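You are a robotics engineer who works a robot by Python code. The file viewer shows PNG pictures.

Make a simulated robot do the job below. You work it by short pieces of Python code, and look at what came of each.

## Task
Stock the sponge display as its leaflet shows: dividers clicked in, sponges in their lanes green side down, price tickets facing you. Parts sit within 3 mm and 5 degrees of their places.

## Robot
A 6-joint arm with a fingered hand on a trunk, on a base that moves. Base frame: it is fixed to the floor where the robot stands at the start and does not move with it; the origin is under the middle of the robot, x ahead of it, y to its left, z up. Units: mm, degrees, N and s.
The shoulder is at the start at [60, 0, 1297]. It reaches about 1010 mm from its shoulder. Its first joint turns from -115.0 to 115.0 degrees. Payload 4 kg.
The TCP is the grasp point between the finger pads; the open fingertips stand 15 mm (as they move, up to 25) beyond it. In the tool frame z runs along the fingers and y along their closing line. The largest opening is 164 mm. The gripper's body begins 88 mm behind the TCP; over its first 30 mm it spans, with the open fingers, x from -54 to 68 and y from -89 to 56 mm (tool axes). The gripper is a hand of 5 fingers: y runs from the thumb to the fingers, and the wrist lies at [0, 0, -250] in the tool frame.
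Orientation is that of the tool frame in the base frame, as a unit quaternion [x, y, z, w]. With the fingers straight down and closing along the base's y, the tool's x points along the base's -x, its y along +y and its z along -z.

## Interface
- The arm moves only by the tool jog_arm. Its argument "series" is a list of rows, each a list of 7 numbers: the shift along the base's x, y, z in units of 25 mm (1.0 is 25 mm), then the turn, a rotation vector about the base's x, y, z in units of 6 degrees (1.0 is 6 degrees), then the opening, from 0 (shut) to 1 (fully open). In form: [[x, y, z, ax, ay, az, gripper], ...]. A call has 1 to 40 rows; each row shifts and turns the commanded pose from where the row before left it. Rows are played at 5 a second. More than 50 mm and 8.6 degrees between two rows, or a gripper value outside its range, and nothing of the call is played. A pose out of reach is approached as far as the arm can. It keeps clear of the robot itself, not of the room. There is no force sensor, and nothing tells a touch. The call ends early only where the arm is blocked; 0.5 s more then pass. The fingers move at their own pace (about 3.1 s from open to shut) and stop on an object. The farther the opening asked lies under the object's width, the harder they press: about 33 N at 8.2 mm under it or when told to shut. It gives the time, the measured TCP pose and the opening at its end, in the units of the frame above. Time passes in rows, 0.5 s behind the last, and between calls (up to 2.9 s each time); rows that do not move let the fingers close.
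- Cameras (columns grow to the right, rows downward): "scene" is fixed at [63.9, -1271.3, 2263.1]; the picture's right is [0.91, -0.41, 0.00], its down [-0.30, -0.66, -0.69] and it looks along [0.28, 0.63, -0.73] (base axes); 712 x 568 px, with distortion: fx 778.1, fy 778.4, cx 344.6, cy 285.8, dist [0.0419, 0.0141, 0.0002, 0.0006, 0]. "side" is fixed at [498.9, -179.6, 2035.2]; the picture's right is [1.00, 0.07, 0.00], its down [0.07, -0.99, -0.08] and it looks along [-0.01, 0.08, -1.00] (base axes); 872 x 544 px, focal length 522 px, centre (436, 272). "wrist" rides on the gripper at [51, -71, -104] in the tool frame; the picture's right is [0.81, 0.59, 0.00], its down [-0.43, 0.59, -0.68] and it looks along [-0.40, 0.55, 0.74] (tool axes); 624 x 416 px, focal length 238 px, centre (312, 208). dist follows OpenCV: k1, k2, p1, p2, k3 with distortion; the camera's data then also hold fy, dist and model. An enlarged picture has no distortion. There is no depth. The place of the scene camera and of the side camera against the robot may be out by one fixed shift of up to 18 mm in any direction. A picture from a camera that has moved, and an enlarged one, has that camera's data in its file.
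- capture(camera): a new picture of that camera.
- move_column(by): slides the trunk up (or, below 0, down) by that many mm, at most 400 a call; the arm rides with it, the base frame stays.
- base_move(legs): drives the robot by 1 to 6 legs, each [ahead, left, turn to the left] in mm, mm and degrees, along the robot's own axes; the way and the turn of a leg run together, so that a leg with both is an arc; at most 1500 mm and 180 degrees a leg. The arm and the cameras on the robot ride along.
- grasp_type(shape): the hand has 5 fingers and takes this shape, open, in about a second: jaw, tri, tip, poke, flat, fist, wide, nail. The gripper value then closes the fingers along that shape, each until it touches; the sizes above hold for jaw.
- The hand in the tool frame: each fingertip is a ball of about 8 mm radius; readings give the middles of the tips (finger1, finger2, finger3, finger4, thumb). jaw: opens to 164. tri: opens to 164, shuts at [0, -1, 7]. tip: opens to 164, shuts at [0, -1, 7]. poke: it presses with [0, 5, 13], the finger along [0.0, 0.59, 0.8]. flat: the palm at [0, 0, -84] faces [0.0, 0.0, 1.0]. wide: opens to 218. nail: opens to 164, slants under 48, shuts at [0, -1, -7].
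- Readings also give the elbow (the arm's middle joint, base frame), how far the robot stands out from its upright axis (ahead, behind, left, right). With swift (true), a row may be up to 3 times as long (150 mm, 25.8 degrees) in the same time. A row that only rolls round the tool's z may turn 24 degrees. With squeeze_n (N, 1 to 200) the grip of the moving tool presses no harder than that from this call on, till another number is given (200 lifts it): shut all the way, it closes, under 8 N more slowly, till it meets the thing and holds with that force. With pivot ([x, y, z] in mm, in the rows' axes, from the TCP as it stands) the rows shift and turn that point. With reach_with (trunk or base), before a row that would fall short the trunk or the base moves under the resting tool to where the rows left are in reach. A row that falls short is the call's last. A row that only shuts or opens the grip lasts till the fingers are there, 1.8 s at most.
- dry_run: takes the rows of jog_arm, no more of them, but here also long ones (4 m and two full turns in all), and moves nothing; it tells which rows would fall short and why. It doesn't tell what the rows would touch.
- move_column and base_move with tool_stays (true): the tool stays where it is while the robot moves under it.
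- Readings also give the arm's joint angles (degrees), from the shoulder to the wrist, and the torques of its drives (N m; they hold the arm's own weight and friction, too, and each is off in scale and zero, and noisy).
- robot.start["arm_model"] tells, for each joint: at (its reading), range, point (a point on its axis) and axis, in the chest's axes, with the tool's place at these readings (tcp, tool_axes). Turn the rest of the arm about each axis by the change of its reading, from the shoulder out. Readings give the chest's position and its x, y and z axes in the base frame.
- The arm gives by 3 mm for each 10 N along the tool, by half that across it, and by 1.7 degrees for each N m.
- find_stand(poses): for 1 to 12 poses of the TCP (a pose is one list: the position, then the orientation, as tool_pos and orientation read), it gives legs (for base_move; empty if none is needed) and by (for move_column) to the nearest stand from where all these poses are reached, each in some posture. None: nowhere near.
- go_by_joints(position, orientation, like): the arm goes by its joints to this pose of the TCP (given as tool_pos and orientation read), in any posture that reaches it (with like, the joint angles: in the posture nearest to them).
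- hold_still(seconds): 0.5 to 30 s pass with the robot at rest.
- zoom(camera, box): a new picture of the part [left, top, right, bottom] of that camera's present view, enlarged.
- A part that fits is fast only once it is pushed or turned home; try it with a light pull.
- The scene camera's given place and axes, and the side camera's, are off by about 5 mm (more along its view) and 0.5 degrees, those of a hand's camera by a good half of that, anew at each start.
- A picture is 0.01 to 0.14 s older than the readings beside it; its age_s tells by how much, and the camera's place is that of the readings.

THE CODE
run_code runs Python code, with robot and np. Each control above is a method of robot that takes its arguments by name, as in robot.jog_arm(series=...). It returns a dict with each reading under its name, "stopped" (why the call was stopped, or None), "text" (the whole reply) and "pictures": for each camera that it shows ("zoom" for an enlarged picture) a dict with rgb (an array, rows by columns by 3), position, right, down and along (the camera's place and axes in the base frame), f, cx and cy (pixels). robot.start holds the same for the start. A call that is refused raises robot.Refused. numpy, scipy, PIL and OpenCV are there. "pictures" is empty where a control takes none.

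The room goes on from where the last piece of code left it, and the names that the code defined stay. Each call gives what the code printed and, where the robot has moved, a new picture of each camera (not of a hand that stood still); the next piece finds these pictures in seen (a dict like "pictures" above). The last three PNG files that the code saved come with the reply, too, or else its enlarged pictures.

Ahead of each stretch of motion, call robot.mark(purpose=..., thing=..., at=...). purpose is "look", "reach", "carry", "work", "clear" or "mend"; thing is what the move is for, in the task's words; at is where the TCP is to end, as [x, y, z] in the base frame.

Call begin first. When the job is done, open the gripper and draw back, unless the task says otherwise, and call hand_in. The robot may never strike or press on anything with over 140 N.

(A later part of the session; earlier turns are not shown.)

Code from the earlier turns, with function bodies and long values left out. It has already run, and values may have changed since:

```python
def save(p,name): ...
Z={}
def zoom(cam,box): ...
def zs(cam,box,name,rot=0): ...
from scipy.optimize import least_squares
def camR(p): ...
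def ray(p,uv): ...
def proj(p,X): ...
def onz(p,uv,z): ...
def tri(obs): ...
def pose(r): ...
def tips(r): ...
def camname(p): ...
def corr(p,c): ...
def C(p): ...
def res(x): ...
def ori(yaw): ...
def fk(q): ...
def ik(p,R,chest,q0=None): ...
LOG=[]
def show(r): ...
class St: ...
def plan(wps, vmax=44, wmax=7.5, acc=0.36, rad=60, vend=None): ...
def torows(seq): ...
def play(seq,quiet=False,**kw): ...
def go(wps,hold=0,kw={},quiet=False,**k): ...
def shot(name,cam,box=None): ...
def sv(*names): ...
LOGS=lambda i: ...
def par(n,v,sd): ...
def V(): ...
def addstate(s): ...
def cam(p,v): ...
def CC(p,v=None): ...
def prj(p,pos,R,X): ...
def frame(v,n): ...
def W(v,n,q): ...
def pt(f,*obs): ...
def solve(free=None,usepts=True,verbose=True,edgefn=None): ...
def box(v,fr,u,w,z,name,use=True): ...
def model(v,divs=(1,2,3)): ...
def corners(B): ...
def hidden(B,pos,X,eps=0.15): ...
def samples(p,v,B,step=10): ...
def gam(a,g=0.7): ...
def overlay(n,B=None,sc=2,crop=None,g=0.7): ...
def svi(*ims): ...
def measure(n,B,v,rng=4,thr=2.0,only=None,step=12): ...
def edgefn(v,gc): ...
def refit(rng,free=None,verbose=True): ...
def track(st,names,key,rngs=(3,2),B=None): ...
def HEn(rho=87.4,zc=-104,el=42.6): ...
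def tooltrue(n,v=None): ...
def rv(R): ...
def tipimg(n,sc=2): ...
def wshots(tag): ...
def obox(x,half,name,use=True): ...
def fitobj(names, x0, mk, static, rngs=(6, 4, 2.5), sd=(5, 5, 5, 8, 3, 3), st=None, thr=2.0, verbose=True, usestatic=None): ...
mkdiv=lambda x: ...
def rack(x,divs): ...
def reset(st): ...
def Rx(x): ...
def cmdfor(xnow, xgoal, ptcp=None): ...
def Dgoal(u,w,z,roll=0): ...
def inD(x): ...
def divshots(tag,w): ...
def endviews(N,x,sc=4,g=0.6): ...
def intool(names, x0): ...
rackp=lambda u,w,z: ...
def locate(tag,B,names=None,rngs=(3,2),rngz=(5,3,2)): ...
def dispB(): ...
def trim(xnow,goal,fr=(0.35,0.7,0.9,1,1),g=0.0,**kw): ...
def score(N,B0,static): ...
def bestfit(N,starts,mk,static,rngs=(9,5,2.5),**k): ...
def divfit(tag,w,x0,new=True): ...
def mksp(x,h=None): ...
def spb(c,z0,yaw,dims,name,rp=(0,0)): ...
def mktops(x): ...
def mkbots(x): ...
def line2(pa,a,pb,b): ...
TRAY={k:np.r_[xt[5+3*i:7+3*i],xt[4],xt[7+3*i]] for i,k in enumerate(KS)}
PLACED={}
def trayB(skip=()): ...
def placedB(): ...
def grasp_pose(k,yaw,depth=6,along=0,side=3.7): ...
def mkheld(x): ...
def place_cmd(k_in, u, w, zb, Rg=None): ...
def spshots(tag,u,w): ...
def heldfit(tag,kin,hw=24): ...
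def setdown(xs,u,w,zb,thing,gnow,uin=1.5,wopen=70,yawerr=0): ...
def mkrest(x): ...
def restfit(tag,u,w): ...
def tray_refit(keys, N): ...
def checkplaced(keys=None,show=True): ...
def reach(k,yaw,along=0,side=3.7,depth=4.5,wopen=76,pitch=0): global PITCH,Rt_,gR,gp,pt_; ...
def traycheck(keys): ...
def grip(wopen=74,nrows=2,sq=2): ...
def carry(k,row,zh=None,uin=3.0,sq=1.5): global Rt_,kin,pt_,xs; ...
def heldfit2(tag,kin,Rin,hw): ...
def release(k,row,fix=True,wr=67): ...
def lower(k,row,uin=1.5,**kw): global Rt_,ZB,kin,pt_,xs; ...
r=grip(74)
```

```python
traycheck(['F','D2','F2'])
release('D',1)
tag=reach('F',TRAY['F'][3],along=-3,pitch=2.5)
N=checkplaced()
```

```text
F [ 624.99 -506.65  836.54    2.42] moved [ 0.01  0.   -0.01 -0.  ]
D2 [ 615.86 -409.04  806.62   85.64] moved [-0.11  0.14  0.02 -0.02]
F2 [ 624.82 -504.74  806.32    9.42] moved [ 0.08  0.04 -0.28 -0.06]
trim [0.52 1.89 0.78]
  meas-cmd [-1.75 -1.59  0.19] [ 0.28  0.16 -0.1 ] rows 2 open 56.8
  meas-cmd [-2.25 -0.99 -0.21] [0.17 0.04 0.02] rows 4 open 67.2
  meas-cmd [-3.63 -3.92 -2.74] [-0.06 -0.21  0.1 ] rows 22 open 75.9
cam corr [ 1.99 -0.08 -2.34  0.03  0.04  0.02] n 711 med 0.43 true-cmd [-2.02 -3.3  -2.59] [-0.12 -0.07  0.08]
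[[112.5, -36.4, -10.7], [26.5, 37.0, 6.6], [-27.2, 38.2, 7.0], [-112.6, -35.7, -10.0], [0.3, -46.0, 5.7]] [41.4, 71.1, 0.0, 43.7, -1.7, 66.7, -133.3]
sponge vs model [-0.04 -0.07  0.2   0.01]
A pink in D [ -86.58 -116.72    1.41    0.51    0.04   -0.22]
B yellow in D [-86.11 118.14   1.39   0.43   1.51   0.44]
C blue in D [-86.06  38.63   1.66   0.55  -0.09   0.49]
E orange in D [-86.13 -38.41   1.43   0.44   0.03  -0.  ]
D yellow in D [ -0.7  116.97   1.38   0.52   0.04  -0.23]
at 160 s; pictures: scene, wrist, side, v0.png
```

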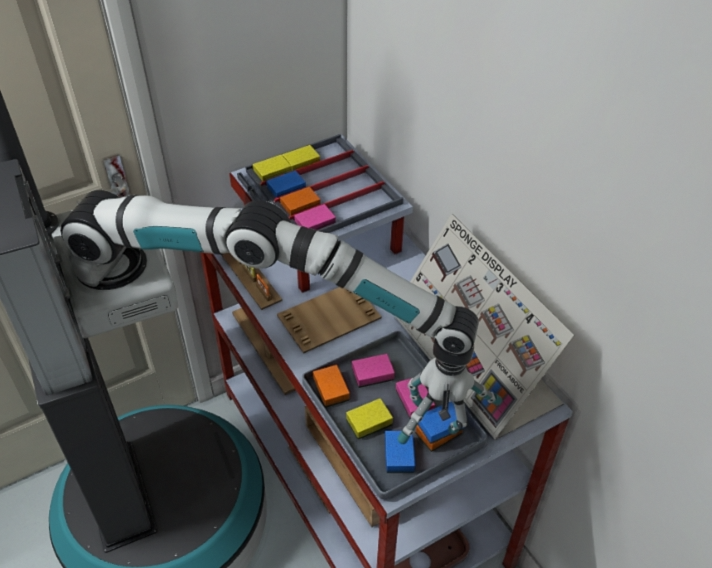

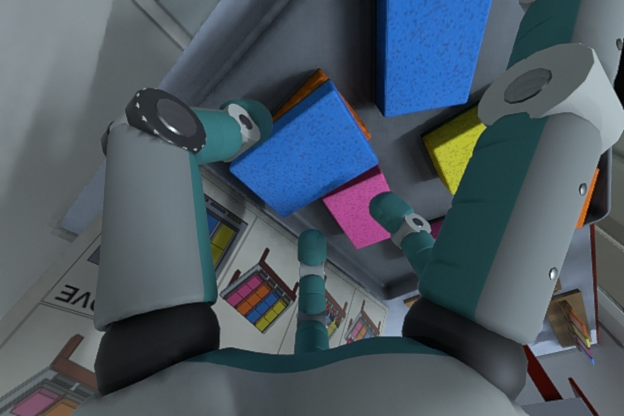

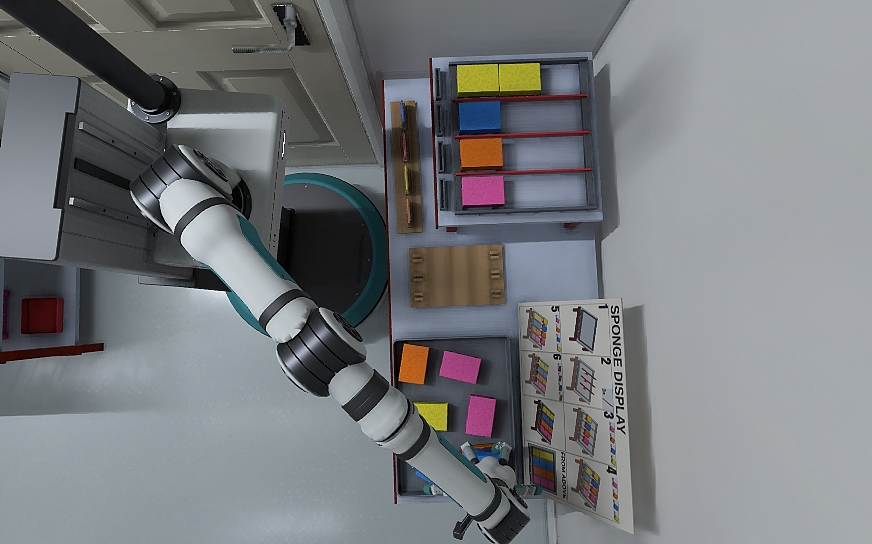

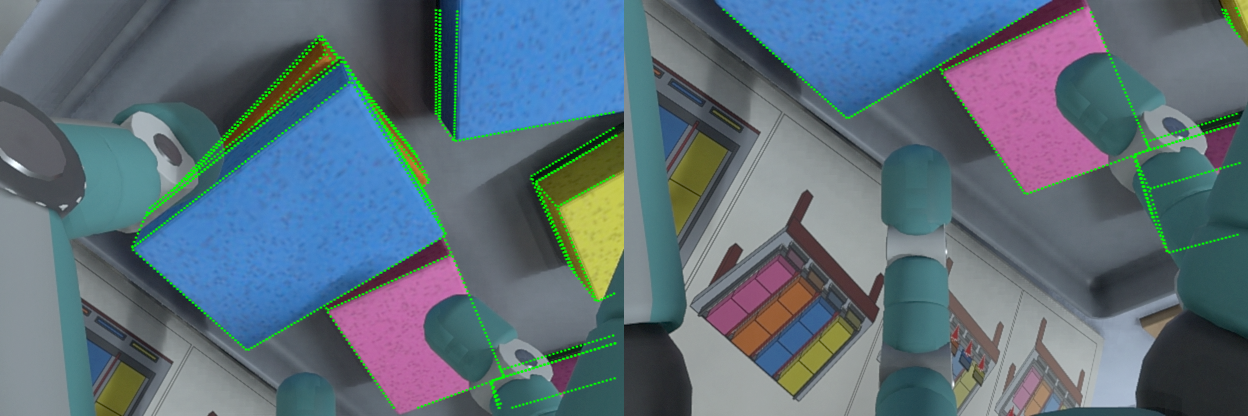

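```python
r=grip(74)
if r['opening']<62: carry('F',1)
```

```text
meas-cmd [-1.93 -1.22 -0.74] [-0.06 -0.21  0.09] rows 6 open 60.3
163.0 [[110.1, -35.3, -6.6], [23.5, 30.8, 7.1], [-21.6, 29.9, 7.7], [-106.6, -34.2, -5.1], [-0.2, -37.6, 6.8]]
  meas-cmd [-3.76 -1.8  -0.64] [ 0.13  0.03 -0.4 ] rows 22 open 57.0
[-23.9, 39.7, 0.0, 81.2, 1.1, 61.3, -72.5]
cam corr [-0.53 -1.36 -0.04 -0.03 -0.05  0.06] n 786 med 0.49 true-cmd [-3.38 -0.97 -1.36] [ 0.03 -0.01 -0.49]
scores [227, 225, 138, 137, 135]
fit [642.54 229.83 998.3    0.66   0.2    5.7   25.49] sd [0.03 0.07 0.09 0.16 0.12 0.06 0.06] cam [] {'p72a': 102, 'p72c': 72, 'p72_scene': 85, 'p72_side': 57} med 0.14
in D [-1.89 37.61 37.53  0.62  0.18 -0.67] hw 25.5 in tool [-2.41 -5.26 29.4 ] tips [[106.9, -34.9, -6.3], [20.8, 30.0, 7.0], [-20.2, 29.4, 7.5], [-109.3, -34.8, -7.2], [-1.0, -36.3, 6.2]]
at 169 s; pictures: scene, wrist, side, v0.png
```

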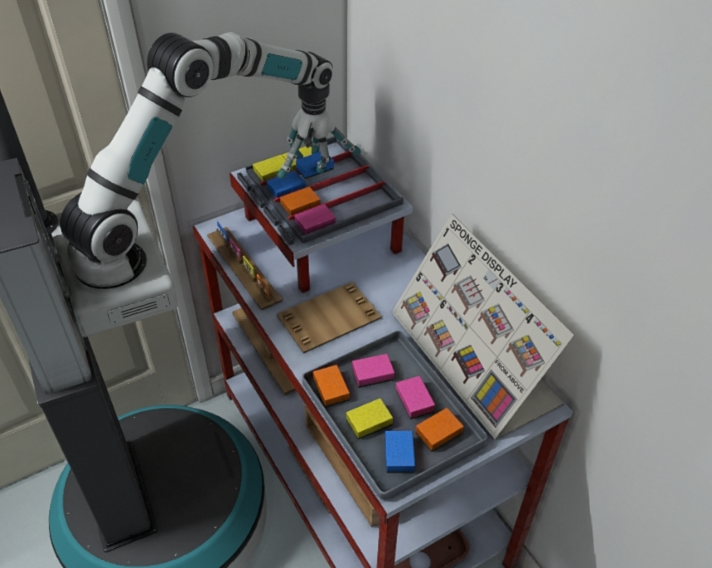

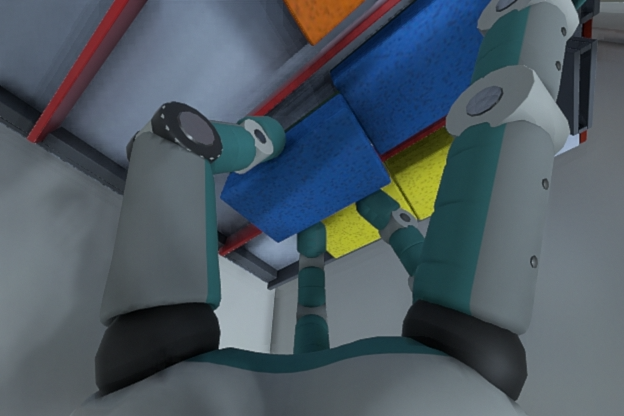

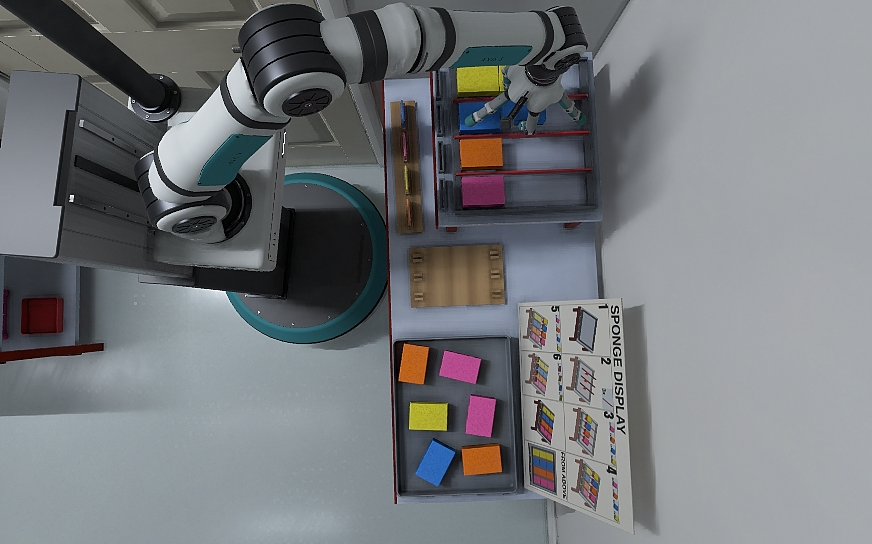

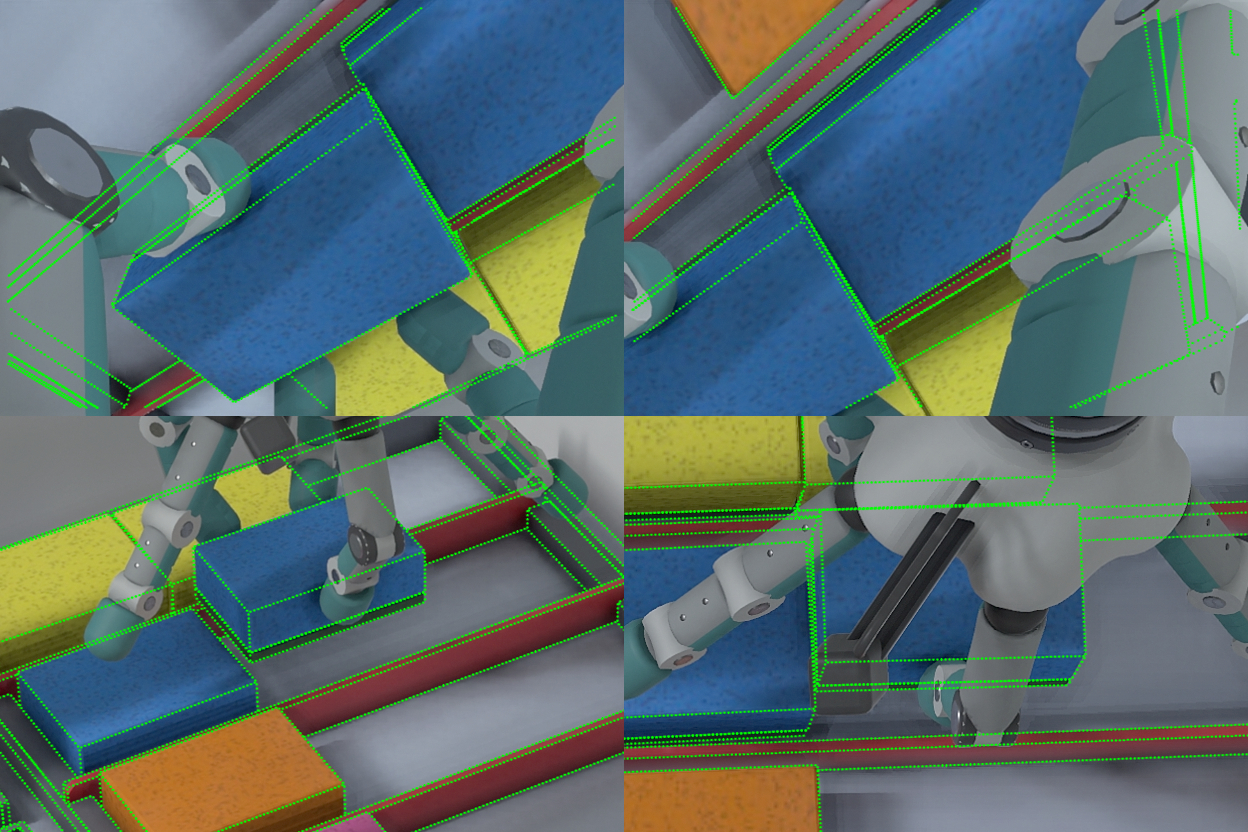

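```python
lower('F',1,uin=2.5)
```

```text
meas-cmd [-2.17 -0.28 -0.32] [ 0.12 -0.05 -0.26] rows 6 open 56.0
cam corr [ 0.35  0.02 -0.59  0.05  0.07  0.09] n 699 med 0.48 true-cmd [-2.53  0.24 -0.48] [ 0.03  0.06 -0.33]
carried over [-0.76 40.09  8.45  0.16  0.13  0.16] 
in D [-0.92 40.66  8.08  1.06  0.41 -0.15] hw 25.3 in tool [-2.21 -4.85 29.63] score 213 tips [[106.9, -34.9, -6.3], [21.1, 29.2, 5.5], [-20.5, 27.7, 7.7], [-109.3, -34.8, -7.2], [0.4, -35.5, 6.9]]
want -0.8 39 7.85771481940526
at 170 s; pictures: scene, wrist, side, v0.png
```

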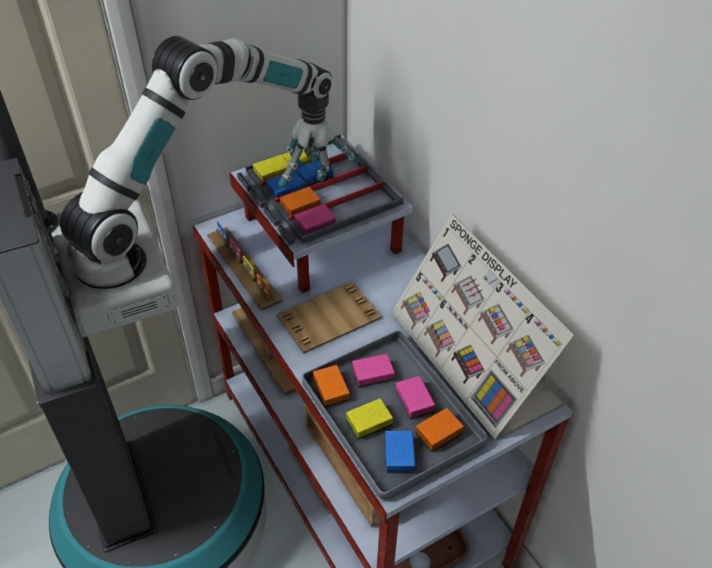

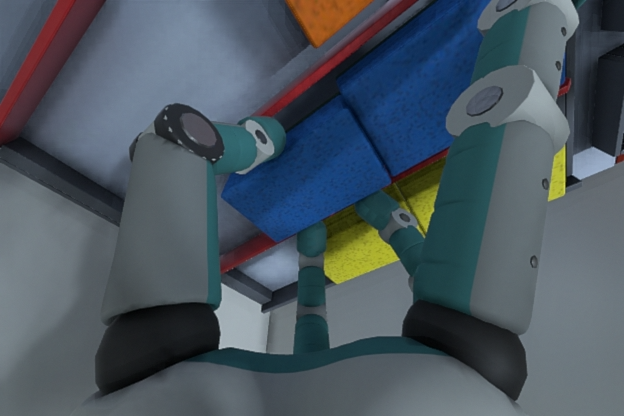

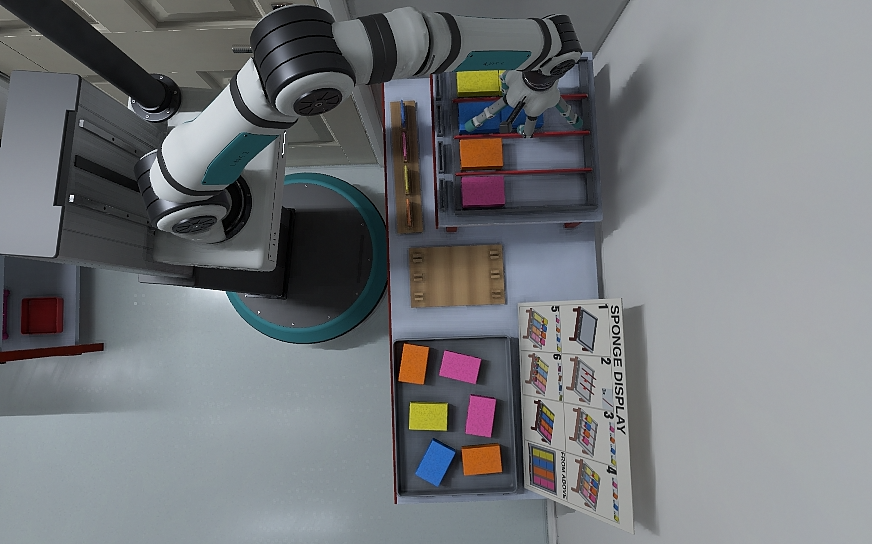

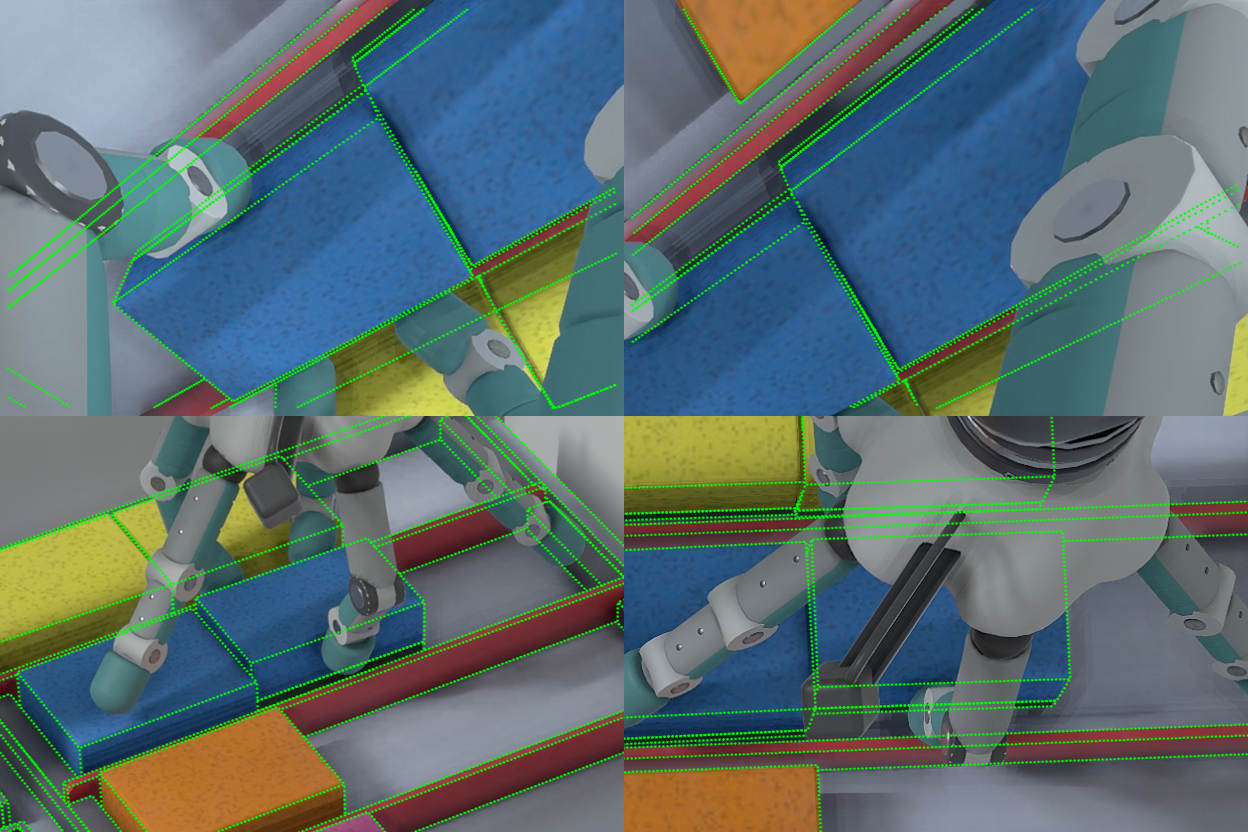

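```python
traycheck(['A2','B2','F2'])
ZB=6.5
release('F',1)
tag=reach('A2',TRAY['A2'][3]-180,along=-10,side=6.5,wopen=72,pitch=2.5)
N=checkplaced()
```

```text
A2 [ 456.88 -304.12  806.6    85.73] moved [ 0.01 -0.01 -0.   -0.02]
B2 [ 562.12 -303.42  806.63   -9.13] moved [-0.   -0.   -0.   -0.01]
F2 [ 624.79 -505.24  806.46    9.28] moved [-0.03 -0.5   0.14 -0.14]
trim [ 0.12 -1.46 -1.58]
  meas-cmd [-3.79 -0.02 -0.15] [ 0.12 -0.05 -0.26] rows 2 open 55.5
  meas-cmd [-2.09 -0.92 -0.75] [ 0.13 -0.17 -0.26] rows 4 open 65.4
  meas-cmd [-1.61 -2.17  0.  ] [-0.15 -0.14 -0.19] rows 19 open 70.8
cam corr [ 2.91 -0.63 -0.53  0.01 -0.01  0.08] n 676 med 0.44 true-cmd [ 0.06 -4.82  0.37] [-0.11 -0.1  -0.15]
[[112.2, -36.3, -10.4], [26.0, 34.7, 7.7], [-24.6, 35.5, 6.2], [-109.1, -34.9, -8.5], [0.0, -44.0, 7.0]] [36.8, 37.5, 0.0, 113.5, 4.0, 30.1, -35.9]
sponge vs model [-0.04  0.01  0.07 -0.06]
A pink in D [ -86.59 -116.72    1.42    0.52    0.02   -0.23]
B yellow in D [-86.19 118.08   1.52   0.41   1.75   0.5 ]
C blue in D [-86.6   38.7    1.41   0.46  -0.68  -0.14]
E orange in D [-86.14 -38.41   1.44   0.45   0.07  -0.01]
D yellow in D [ -0.71 116.93   1.42   0.4    0.05  -0.23]
F blue in D [-0.58 38.63  1.57  0.57  0.06 -1.81]
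at 178 s; pictures: scene, wrist, side, v0.png
```

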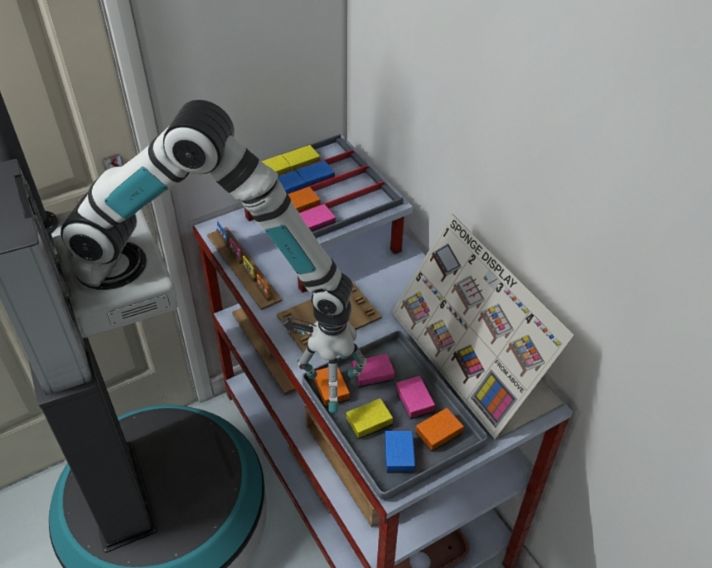

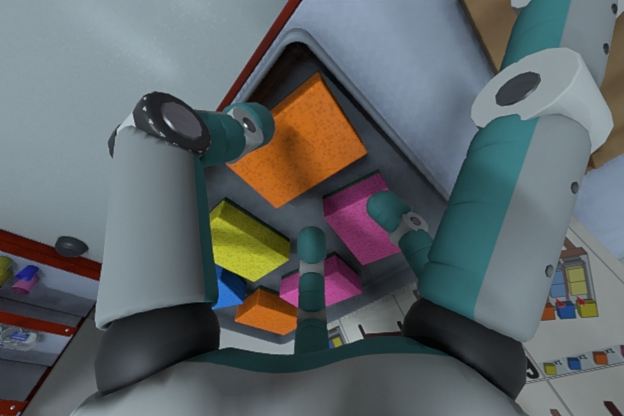

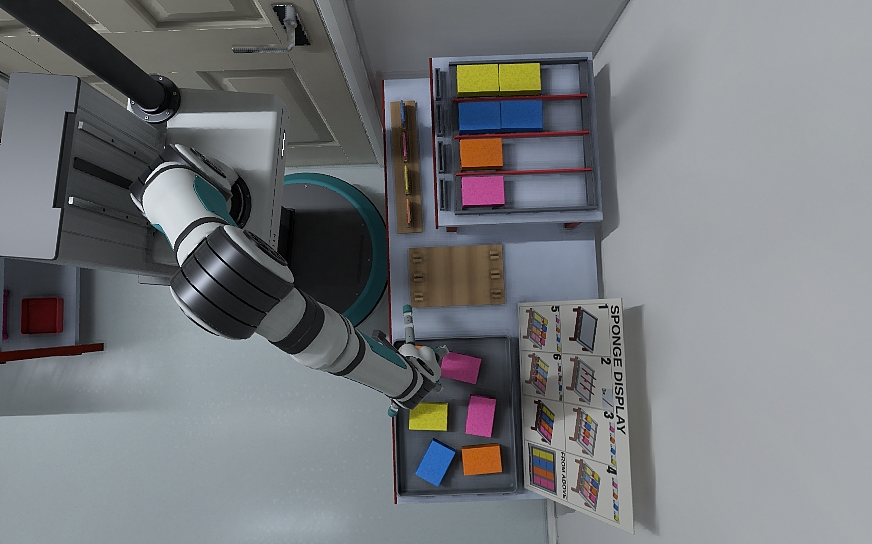

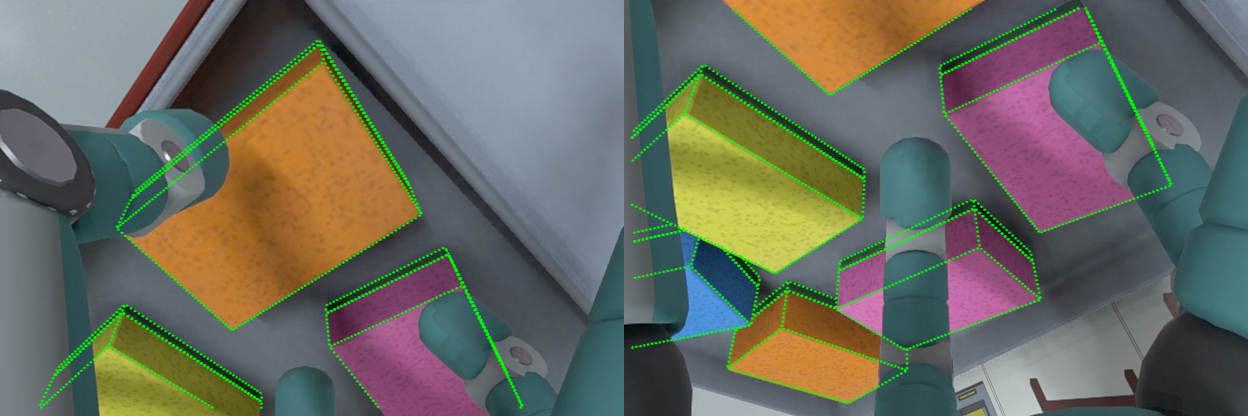

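```python
r=grip(72)
if r['opening']<62: carry('A2',1,uin=4.5)
```

```text
meas-cmd [-2.07 -1.07 -1.69] [-0.15 -0.14 -0.13] rows 7 open 57.7
180.0 [[107.3, -35.7, -7.3], [21.1, 29.1, 5.2], [-21.3, 31.2, 6.6], [-106.8, -35.2, -6.2], [0.3, -36.6, 6.9]]
  meas-cmd [ 0.36 -0.77 -0.44] [ 0.25 -0.07 -0.18] rows 21 open 56.7
[-17.0, 36.4, 0.0, 86.6, 0.8, 59.2, -79.6]
cam corr [-1.19 -0.16  0.65 -0.02 -0.08 -0.02] n 785 med 0.38 true-cmd [-0.56  0.3  -0.47] [ 0.09 -0.03 -0.21]
scores [34, 33, 32, 31, 30]
fit [656.18 156.43 997.59   5.57   4.49   2.92  25.33] sd [0.2  0.24 0.31 0.43 0.54 0.24 0.18] cam [] {'p78a': 27, 'p78c': 15, 'p78_scene': 16, 'p78_side': 39} med 0.32
in D [  3.6  -36.73  36.89   5.94   4.38  -3.58] hw 25.3 in tool [-10.52  -2.57  30.65] tips [[107.7, -35.5, -5.8], [21.1, 29.1, 5.2], [-21.7, 29.6, 7.3], [-104.7, -34.1, -3.5], [-0.1, -36.1, 6.0]]
at 185 s; pictures: scene, wrist, side, v0.png
```

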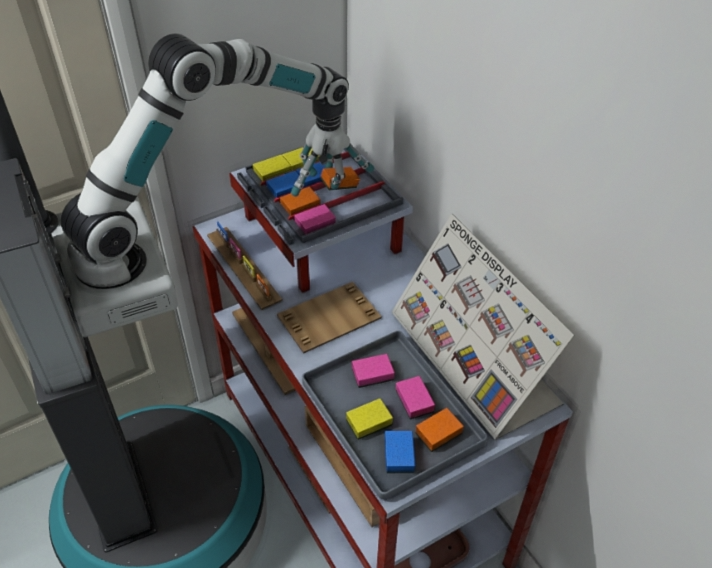

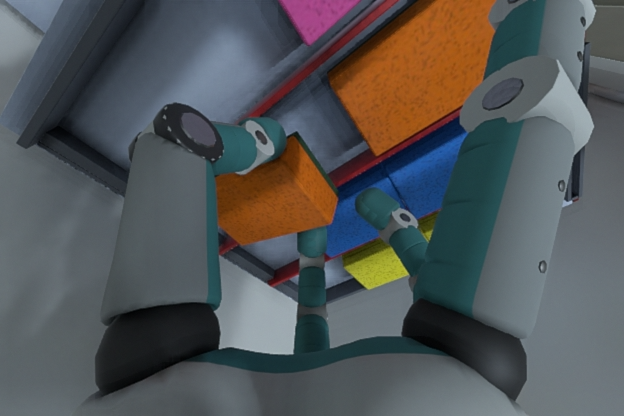

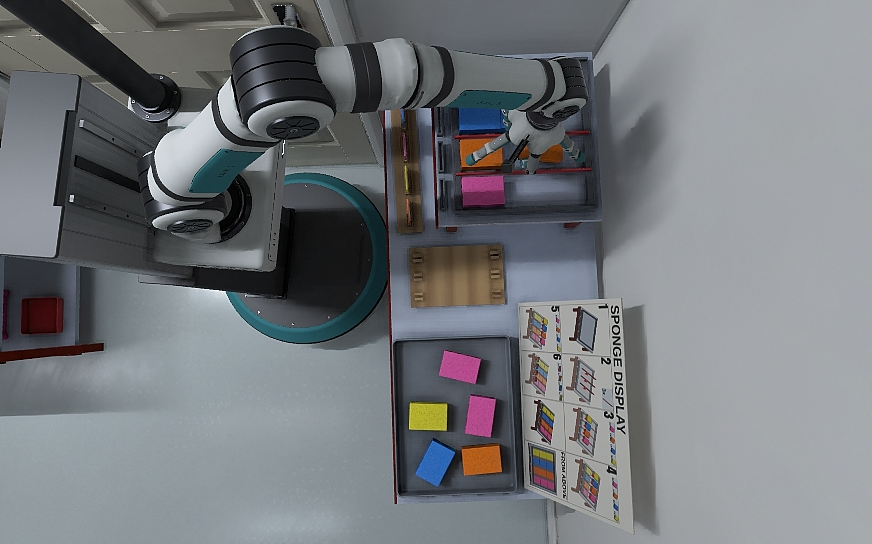

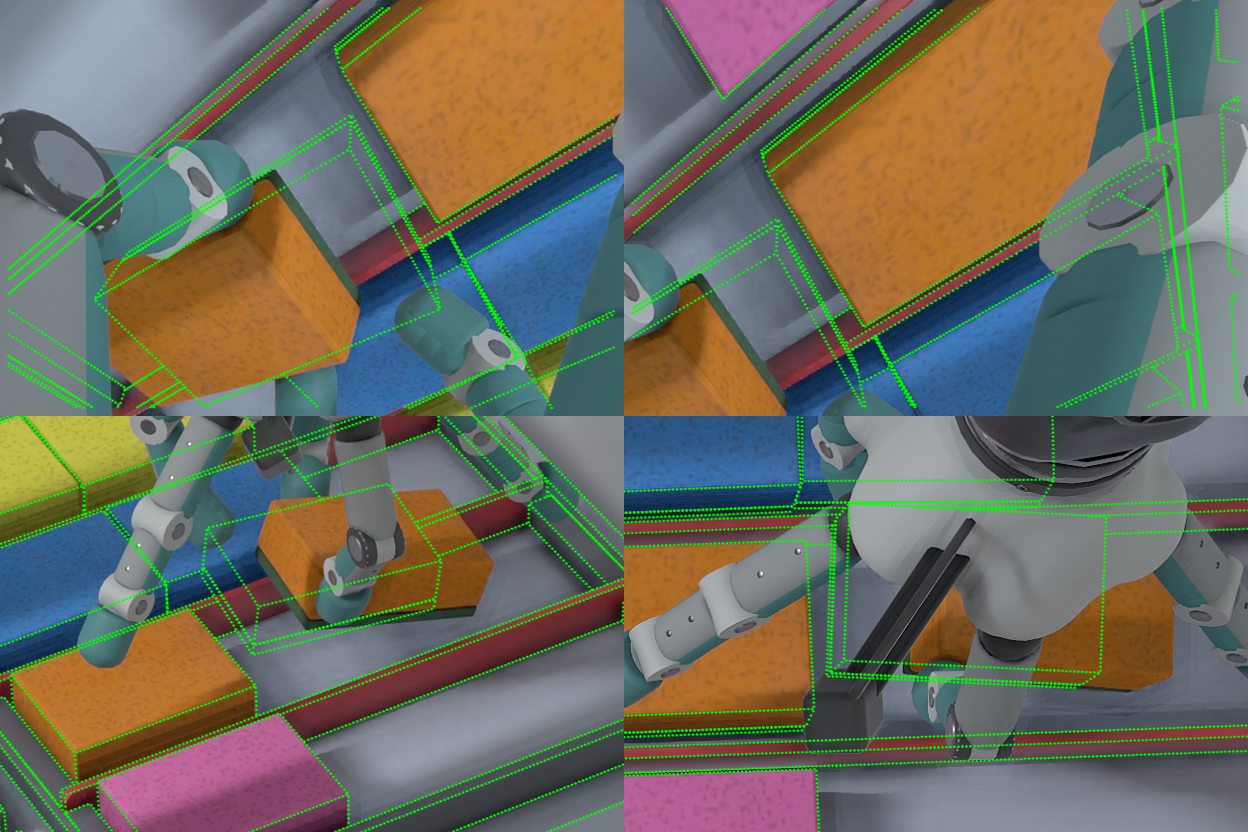

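```python
tag='p78'
shot(tag+'d','wrist',[170,90,390,280])
svi(gam(Z[tag+'d']['rgb'],0.7),gam(Z[tag+'_scene']['rgb'],0.7),gam(Z[tag+'_side']['rgb'],0.7))
for n in ['d','_scene','_side']: print(Z[tag+n]['rgb'].shape)
```

```text
(416, 624, 3)
(571, 712, 3)
(544, 872, 3)
at 185 s; pictures: v0.png, v1.png, v2.png
```

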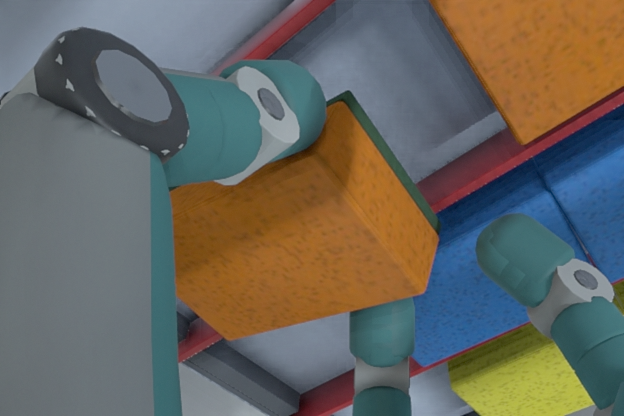

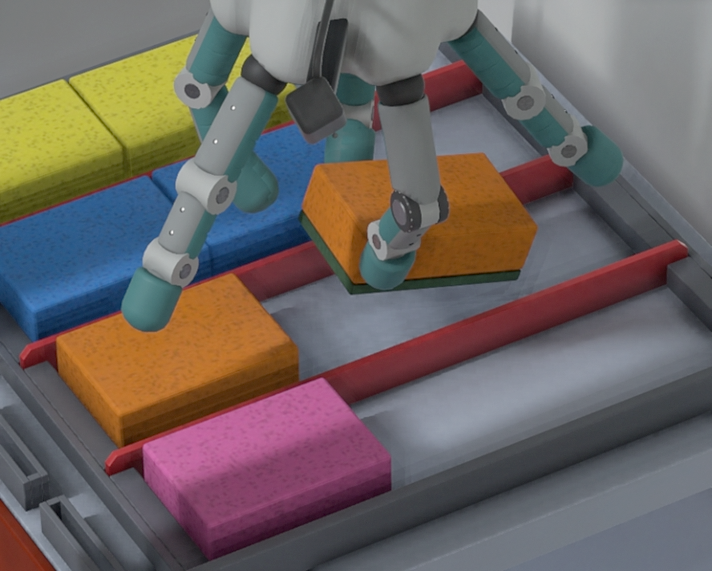

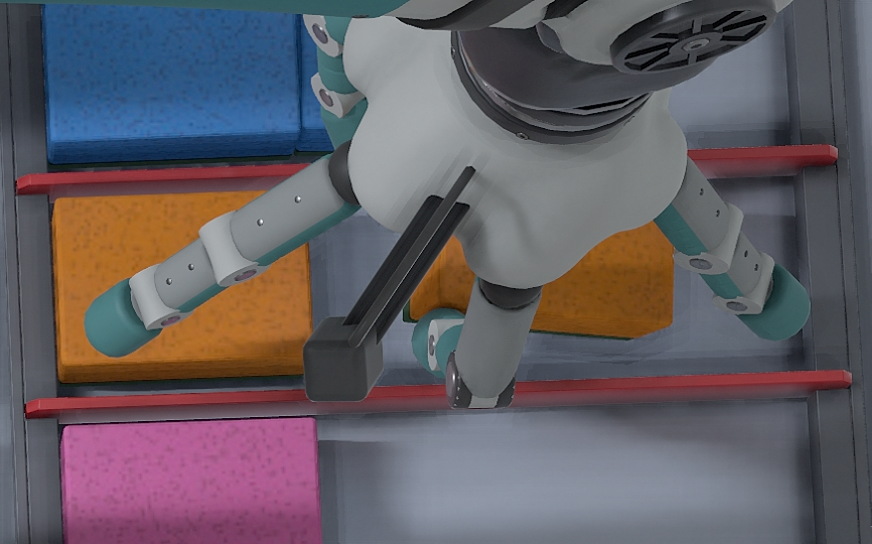

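```python
obs=[('p78d',(-1,-1,0),(350,91)),('p78d',(-1,1,0),(440,222)),('p78d',(-1,1,1),(427,293)),('p78d',(-1,-1,1),(343,190)),('p78d',(1,1,1),(228,339)),
('p78_scene',(-1,-1,0),(352,293)),('p78_scene',(-1,1,0),(299,222)),('p78_scene',(-1,1,1),(318,163)),('p78_scene',(1,1,1),(486,153)),('p78_scene',(1,-1,1),(537,226)),('p78_scene',(1,-1,0),(518,281))]
def resA(x):
    r=[]
    for n,c,uv in obs:
        X=x[:3]+Rx(x).apply([c[0]*42.4,c[1]*x[6],c[2]*27.2]); r+=list(proj(CC(n),X)[0]-np.array(uv))
    return np.array(r)
s=least_squares(resA,np.r_[W(V(),'D',[25,-39,35]),0,10,0,25.3]); print(s.x,inD(s.x),np.abs(s.fun).max())
S=dispB()+placedB(); N=['p78d','p78a','p78_scene','p78_side']
xs=fitobj(N,s.x,mkheld,S,rngs=(6,4,2.5,2),sd=(4,4,4,5,4,3,4)); pt_,Rt_=tooltrue('p78')
print('in D',inD(xs),xs[6],'in tool',Rt_.inv().apply(xs[:3]-pt_))
tips=np.array(LOG[-1]['fingertips']); print('tips in sponge frame',Rx(xs).inv().apply(pt_+Rt_.apply(tips)-xs[:3]))
B=mkheld(xs)+S
svi(overlay('p78d',B,sc=2),overlay('p78_scene',B,sc=2))
traycheck(['B2','C2','D2','E2','F2'])
```

```text
[680.09 157.79 992.33  -5.33  15.11  -0.66  25.71] [ 27.4  -38.13  31.59  -5.33  15.11  -7.02] 13.506395322610615
fit [678.43 157.68 994.74   2.07  16.09   2.7   25.15] sd [0.1  0.15 0.19 0.32 0.13 0.18 0.11] cam [] {'p78d': 44, 'p78a': 57, 'p78_scene': 53, 'p78_side': 56} med 0.31
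in D [ 25.74 -38.06  34.     2.07  16.09  -3.67] 25.153980010118087 in tool [-32.77  -3.82  32.58]
tips in sponge frame [[-143.46  -39.87    6.22]
 [ -60.64   30.1    12.37]
 [ -18.65   33.47   20.26]
 [  63.05  -23.92   53.34]
 [ -36.07  -33.47   19.87]]
B2 [ 561.67 -303.45  806.62   -9.08] moved [-0.44 -0.02 -0.    0.06]
C2 [ 498.19 -418.88  806.62    2.36] moved [-0.3  -0.1  -0.02  0.05]
D2 [ 615.55 -409.04  806.56   85.67] moved [-0.3   0.   -0.06  0.03]
E2 [ 521.49 -519.3   806.5    66.43] moved [-0.19 -0.09 -0.04  0.09]
F2 [ 624.59 -505.17  806.47    9.35] moved [-0.19  0.08  0.01  0.07]
at 185 s; pictures: v0.png, v1.png
```

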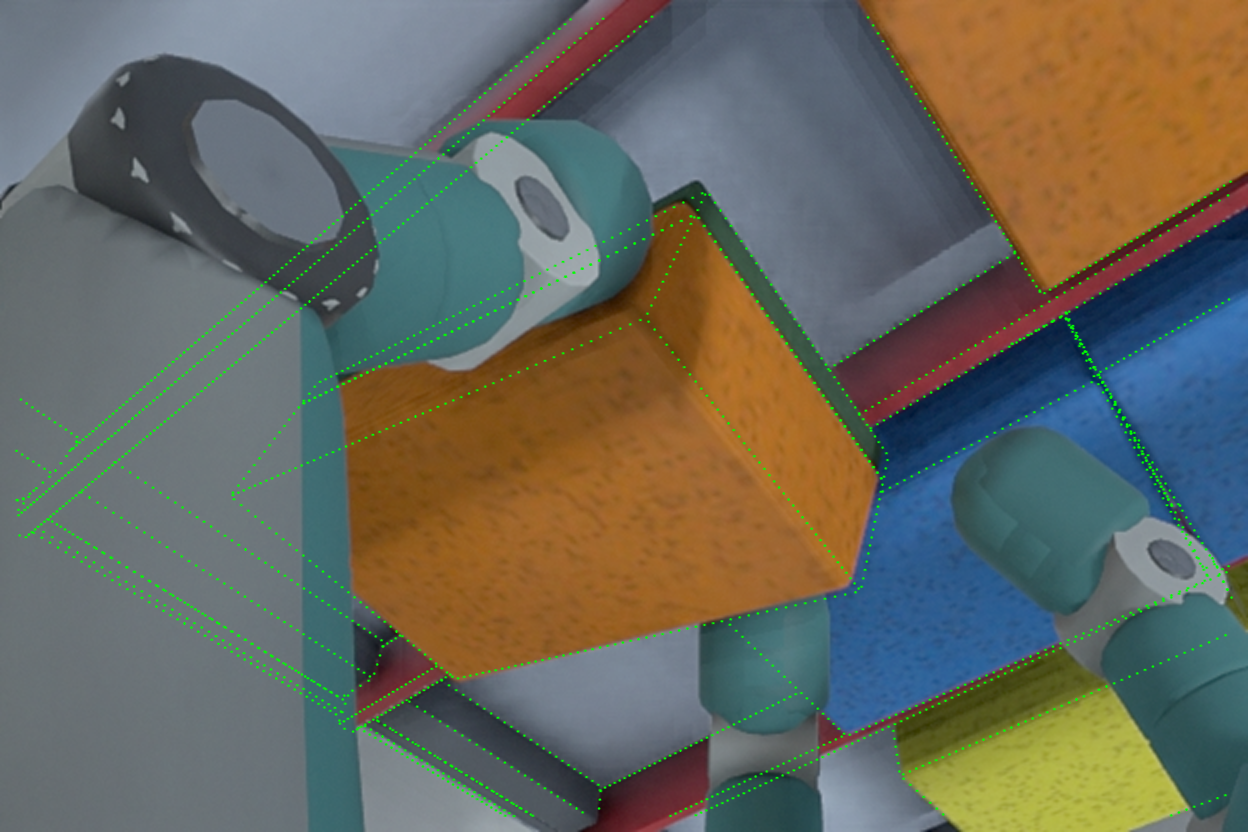

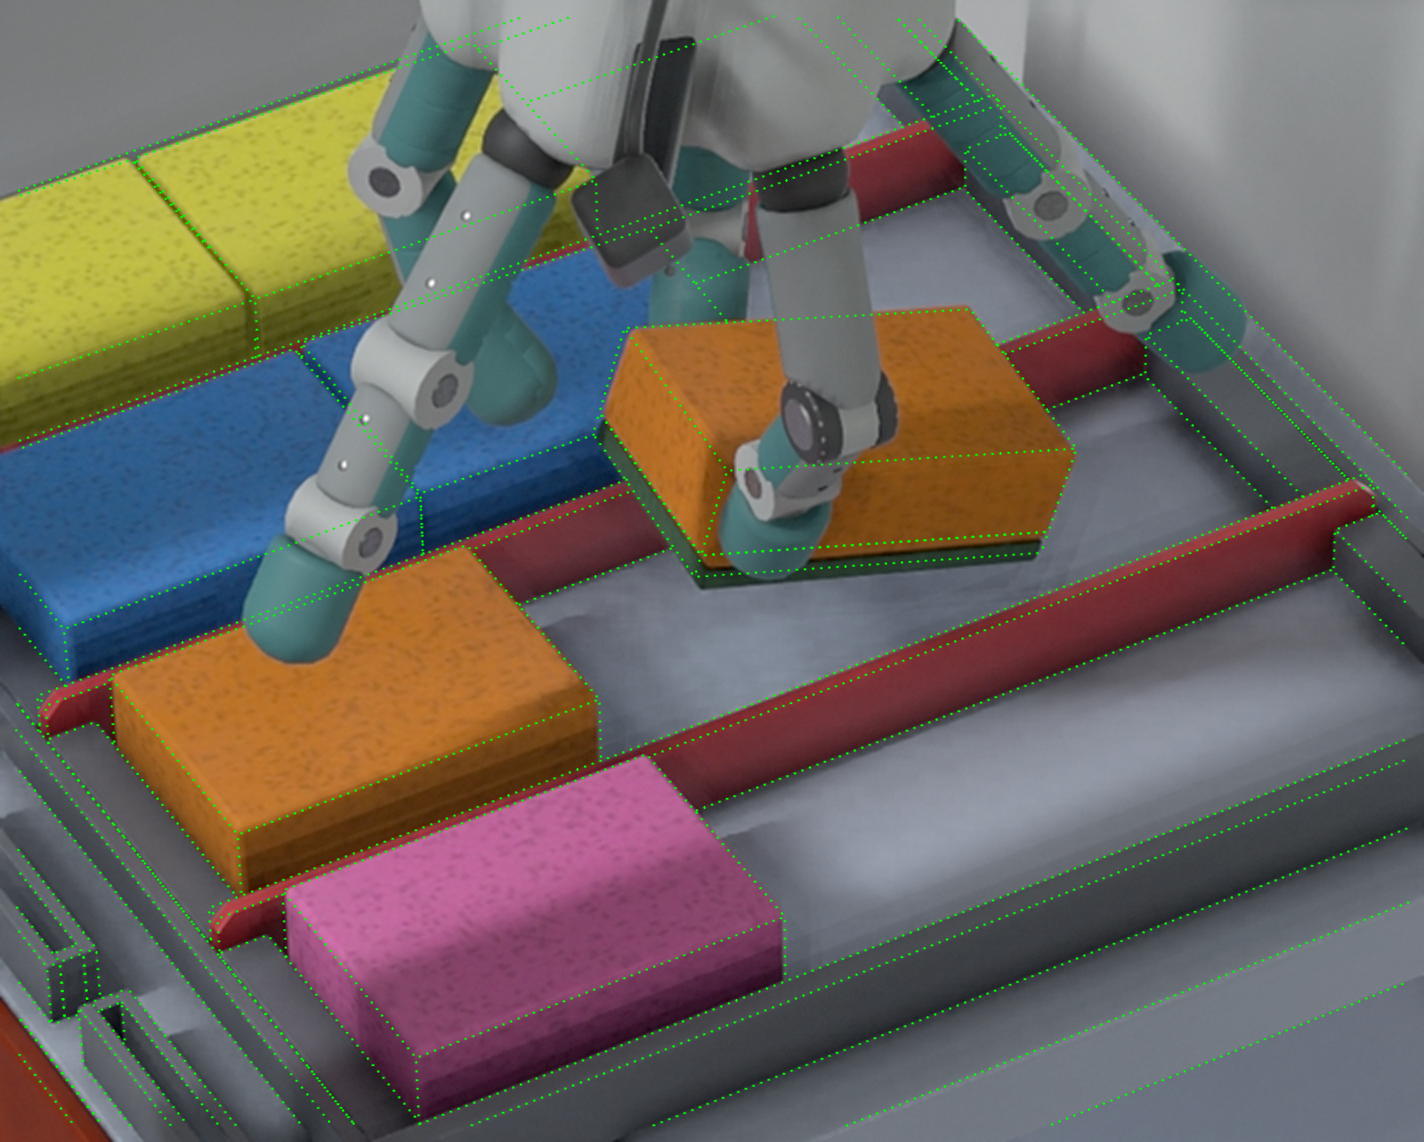

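```python
for r in LOG[-3:]:
    print(r['clock'],list(r['pictures']),r['opening'],r['fingertips'],r['joint torques']); print(r['text'][:900]); print()
old={k:v.copy() for k,v in PLACED.items()}
N=checkplaced(['A','C','E','F'])
```

```text
177.6 [] 70.8 [[112.2, -36.3, -10.4], [26.0, 34.7, 7.7], [-24.6, 35.5, 6.2], [-109.1, -34.9, -8.5], [0.0, -44.0, 7.0]] [0.25, -18.6, 0.63, -5.43, -0.01, 0.03, 0.0]
clock: 177.6
tool_pos: [464.0, -294.8, 876.6]
orientation: [0.734, 0.679, 0.016, -0.013]
opening: 70.8
shape: tri
fingertips: [[112.2, -36.3, -10.4], [26.0, 34.7, 7.7], [-24.6, 35.5, 6.2], [-109.1, -34.9, -8.5], [0.0, -44.0, 7.0]]
joint angles: [36.8, 37.5, 0.0, 113.5, 4.0, 30.1, -35.9]
joint torques: [0.25, -18.6, 0.63, -5.43, -0.01, 0.03, 0.0]
elbow: [276.6, -167.8, 1460.7]
joints allow a turn about the tool's z of: [210.0, -130.0]
trunk travel left (down, up): [-735.0, 255.0]
robot x, y, heading: [20.3, -20.9, 0.2]
stands out: [517.0, 324.0, 308.0, 395.0]
chest position: [22.7, -20.2, 1207.0]
chest axes: [[1.0, 0.0, -0.0012], [0.0, 1.0, 0.0003], [0.0012, -0.0003, 1.0]]

180.0 [] 57.7 [[107.3, -35.7, -7.3], [21.1, 29.1, 5.2], [-21.3, 31.2, 6.6], [-106.8, -35.2, -6.2], [0.3, -36.6, 6.9]] [0.4, -19.0, 0.56, -4.77, 0.06, 0.11, -0.04]
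clock: 180.0
tool_pos: [462.5, -292.4, 835.0]
orientation: [0.734, 0.679, 0.016, -0.013]
opening: 57.7
shape: tri
fingertips: [[107.3, -35.7, -7.3], [21.1, 29.1, 5.2], [-21.3, 31.2, 6.6], [-106.8, -35.2, -6.2], [0.3, -36.6, 6.9]]
joint angles: [36.7, 43.0, 0.0, 112.5, 4.7, 25.7, -36.5]
joint torques: [0.4, -19.0, 0.56, -4.77, 0.06, 0.11, -0.04]
elbow: [296.2, -183.1, 1437.1]
joints allow a turn about the tool's z of: [210.0, -130.0]
trunk travel left (down, up): [-735.0, 255.0]
robot x, y, heading: [20.3, -20.9, 0.2]
stands out: [511.0, 324.0, 308.0, 390.0]
chest position: [22.7, -20.2, 1207.0]
chest axes: [[1.0, 0.0, -0.0013], [0.0, 1.0, 0.0004], [0.0013, -0.0004, 1.0]]

185.2 [] 56.7 [[107.7, -35.5, -5.8], [21.1, 29.1, 5.2], [-21.7, 29.6, 7.3], [-104.7, -34.1, -3.5], [-0.1, -36.1, 6.0]] [0.79, -21.36, 0.9, -8.22, 0.03, -0.03, -0.1]
clock: 185.2
tool_pos: [647.8, 157.0, 1028.7]
orientation: [-0.054, 0.998, 0.001, -0.021]
opening: 56.7
shape: tri
fingertips: [[107.7, -35.5, -5.8], [21.1, 29.1, 5.2], [-21.7, 29.6, 7.3], [-104.7, -34.1, -3.5], [-0.1, -36.1, 6.0]]
joint angles: [-17.0, 36.4, 0.0, 86.6, 0.8, 59.2, -79.6]
joint torques: [0.79, -21.36, 0.9, -8.22, 0.03, -0.03, -0.1]
elbow: [311.0, 50.7, 1467.4]
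joints allow a turn about the tool's z of: [250.0, -90.0]
trunk travel left (down, up): [-735.0, 255.0]
robot x, y, heading: [20.3, -20.9, 0.2]
stands out: [747.0, 324.0, 308.0, 308.0]
chest position: [23.7, -18.9, 1208.2]
chest axes: [[1.0, 0.0, -0.0018], [0.0, 1.0, -0.0015], [0.0018, 0.0015, 1.0]]

A pink in D [ -86.58 -116.72    1.47    0.65    0.14   -0.14]
C blue in D [-86.7   38.67   1.63   0.57  -0.19   0.03]
E orange in D [-86.16 -38.38   1.35   0.51   0.12   0.02]
F blue in D [-0.43 38.6   1.59  0.74 -0.08 -2.06]
at 185 s; pictures: 522_zoom.png, 523_zoom.png, 524_zoom.png
```

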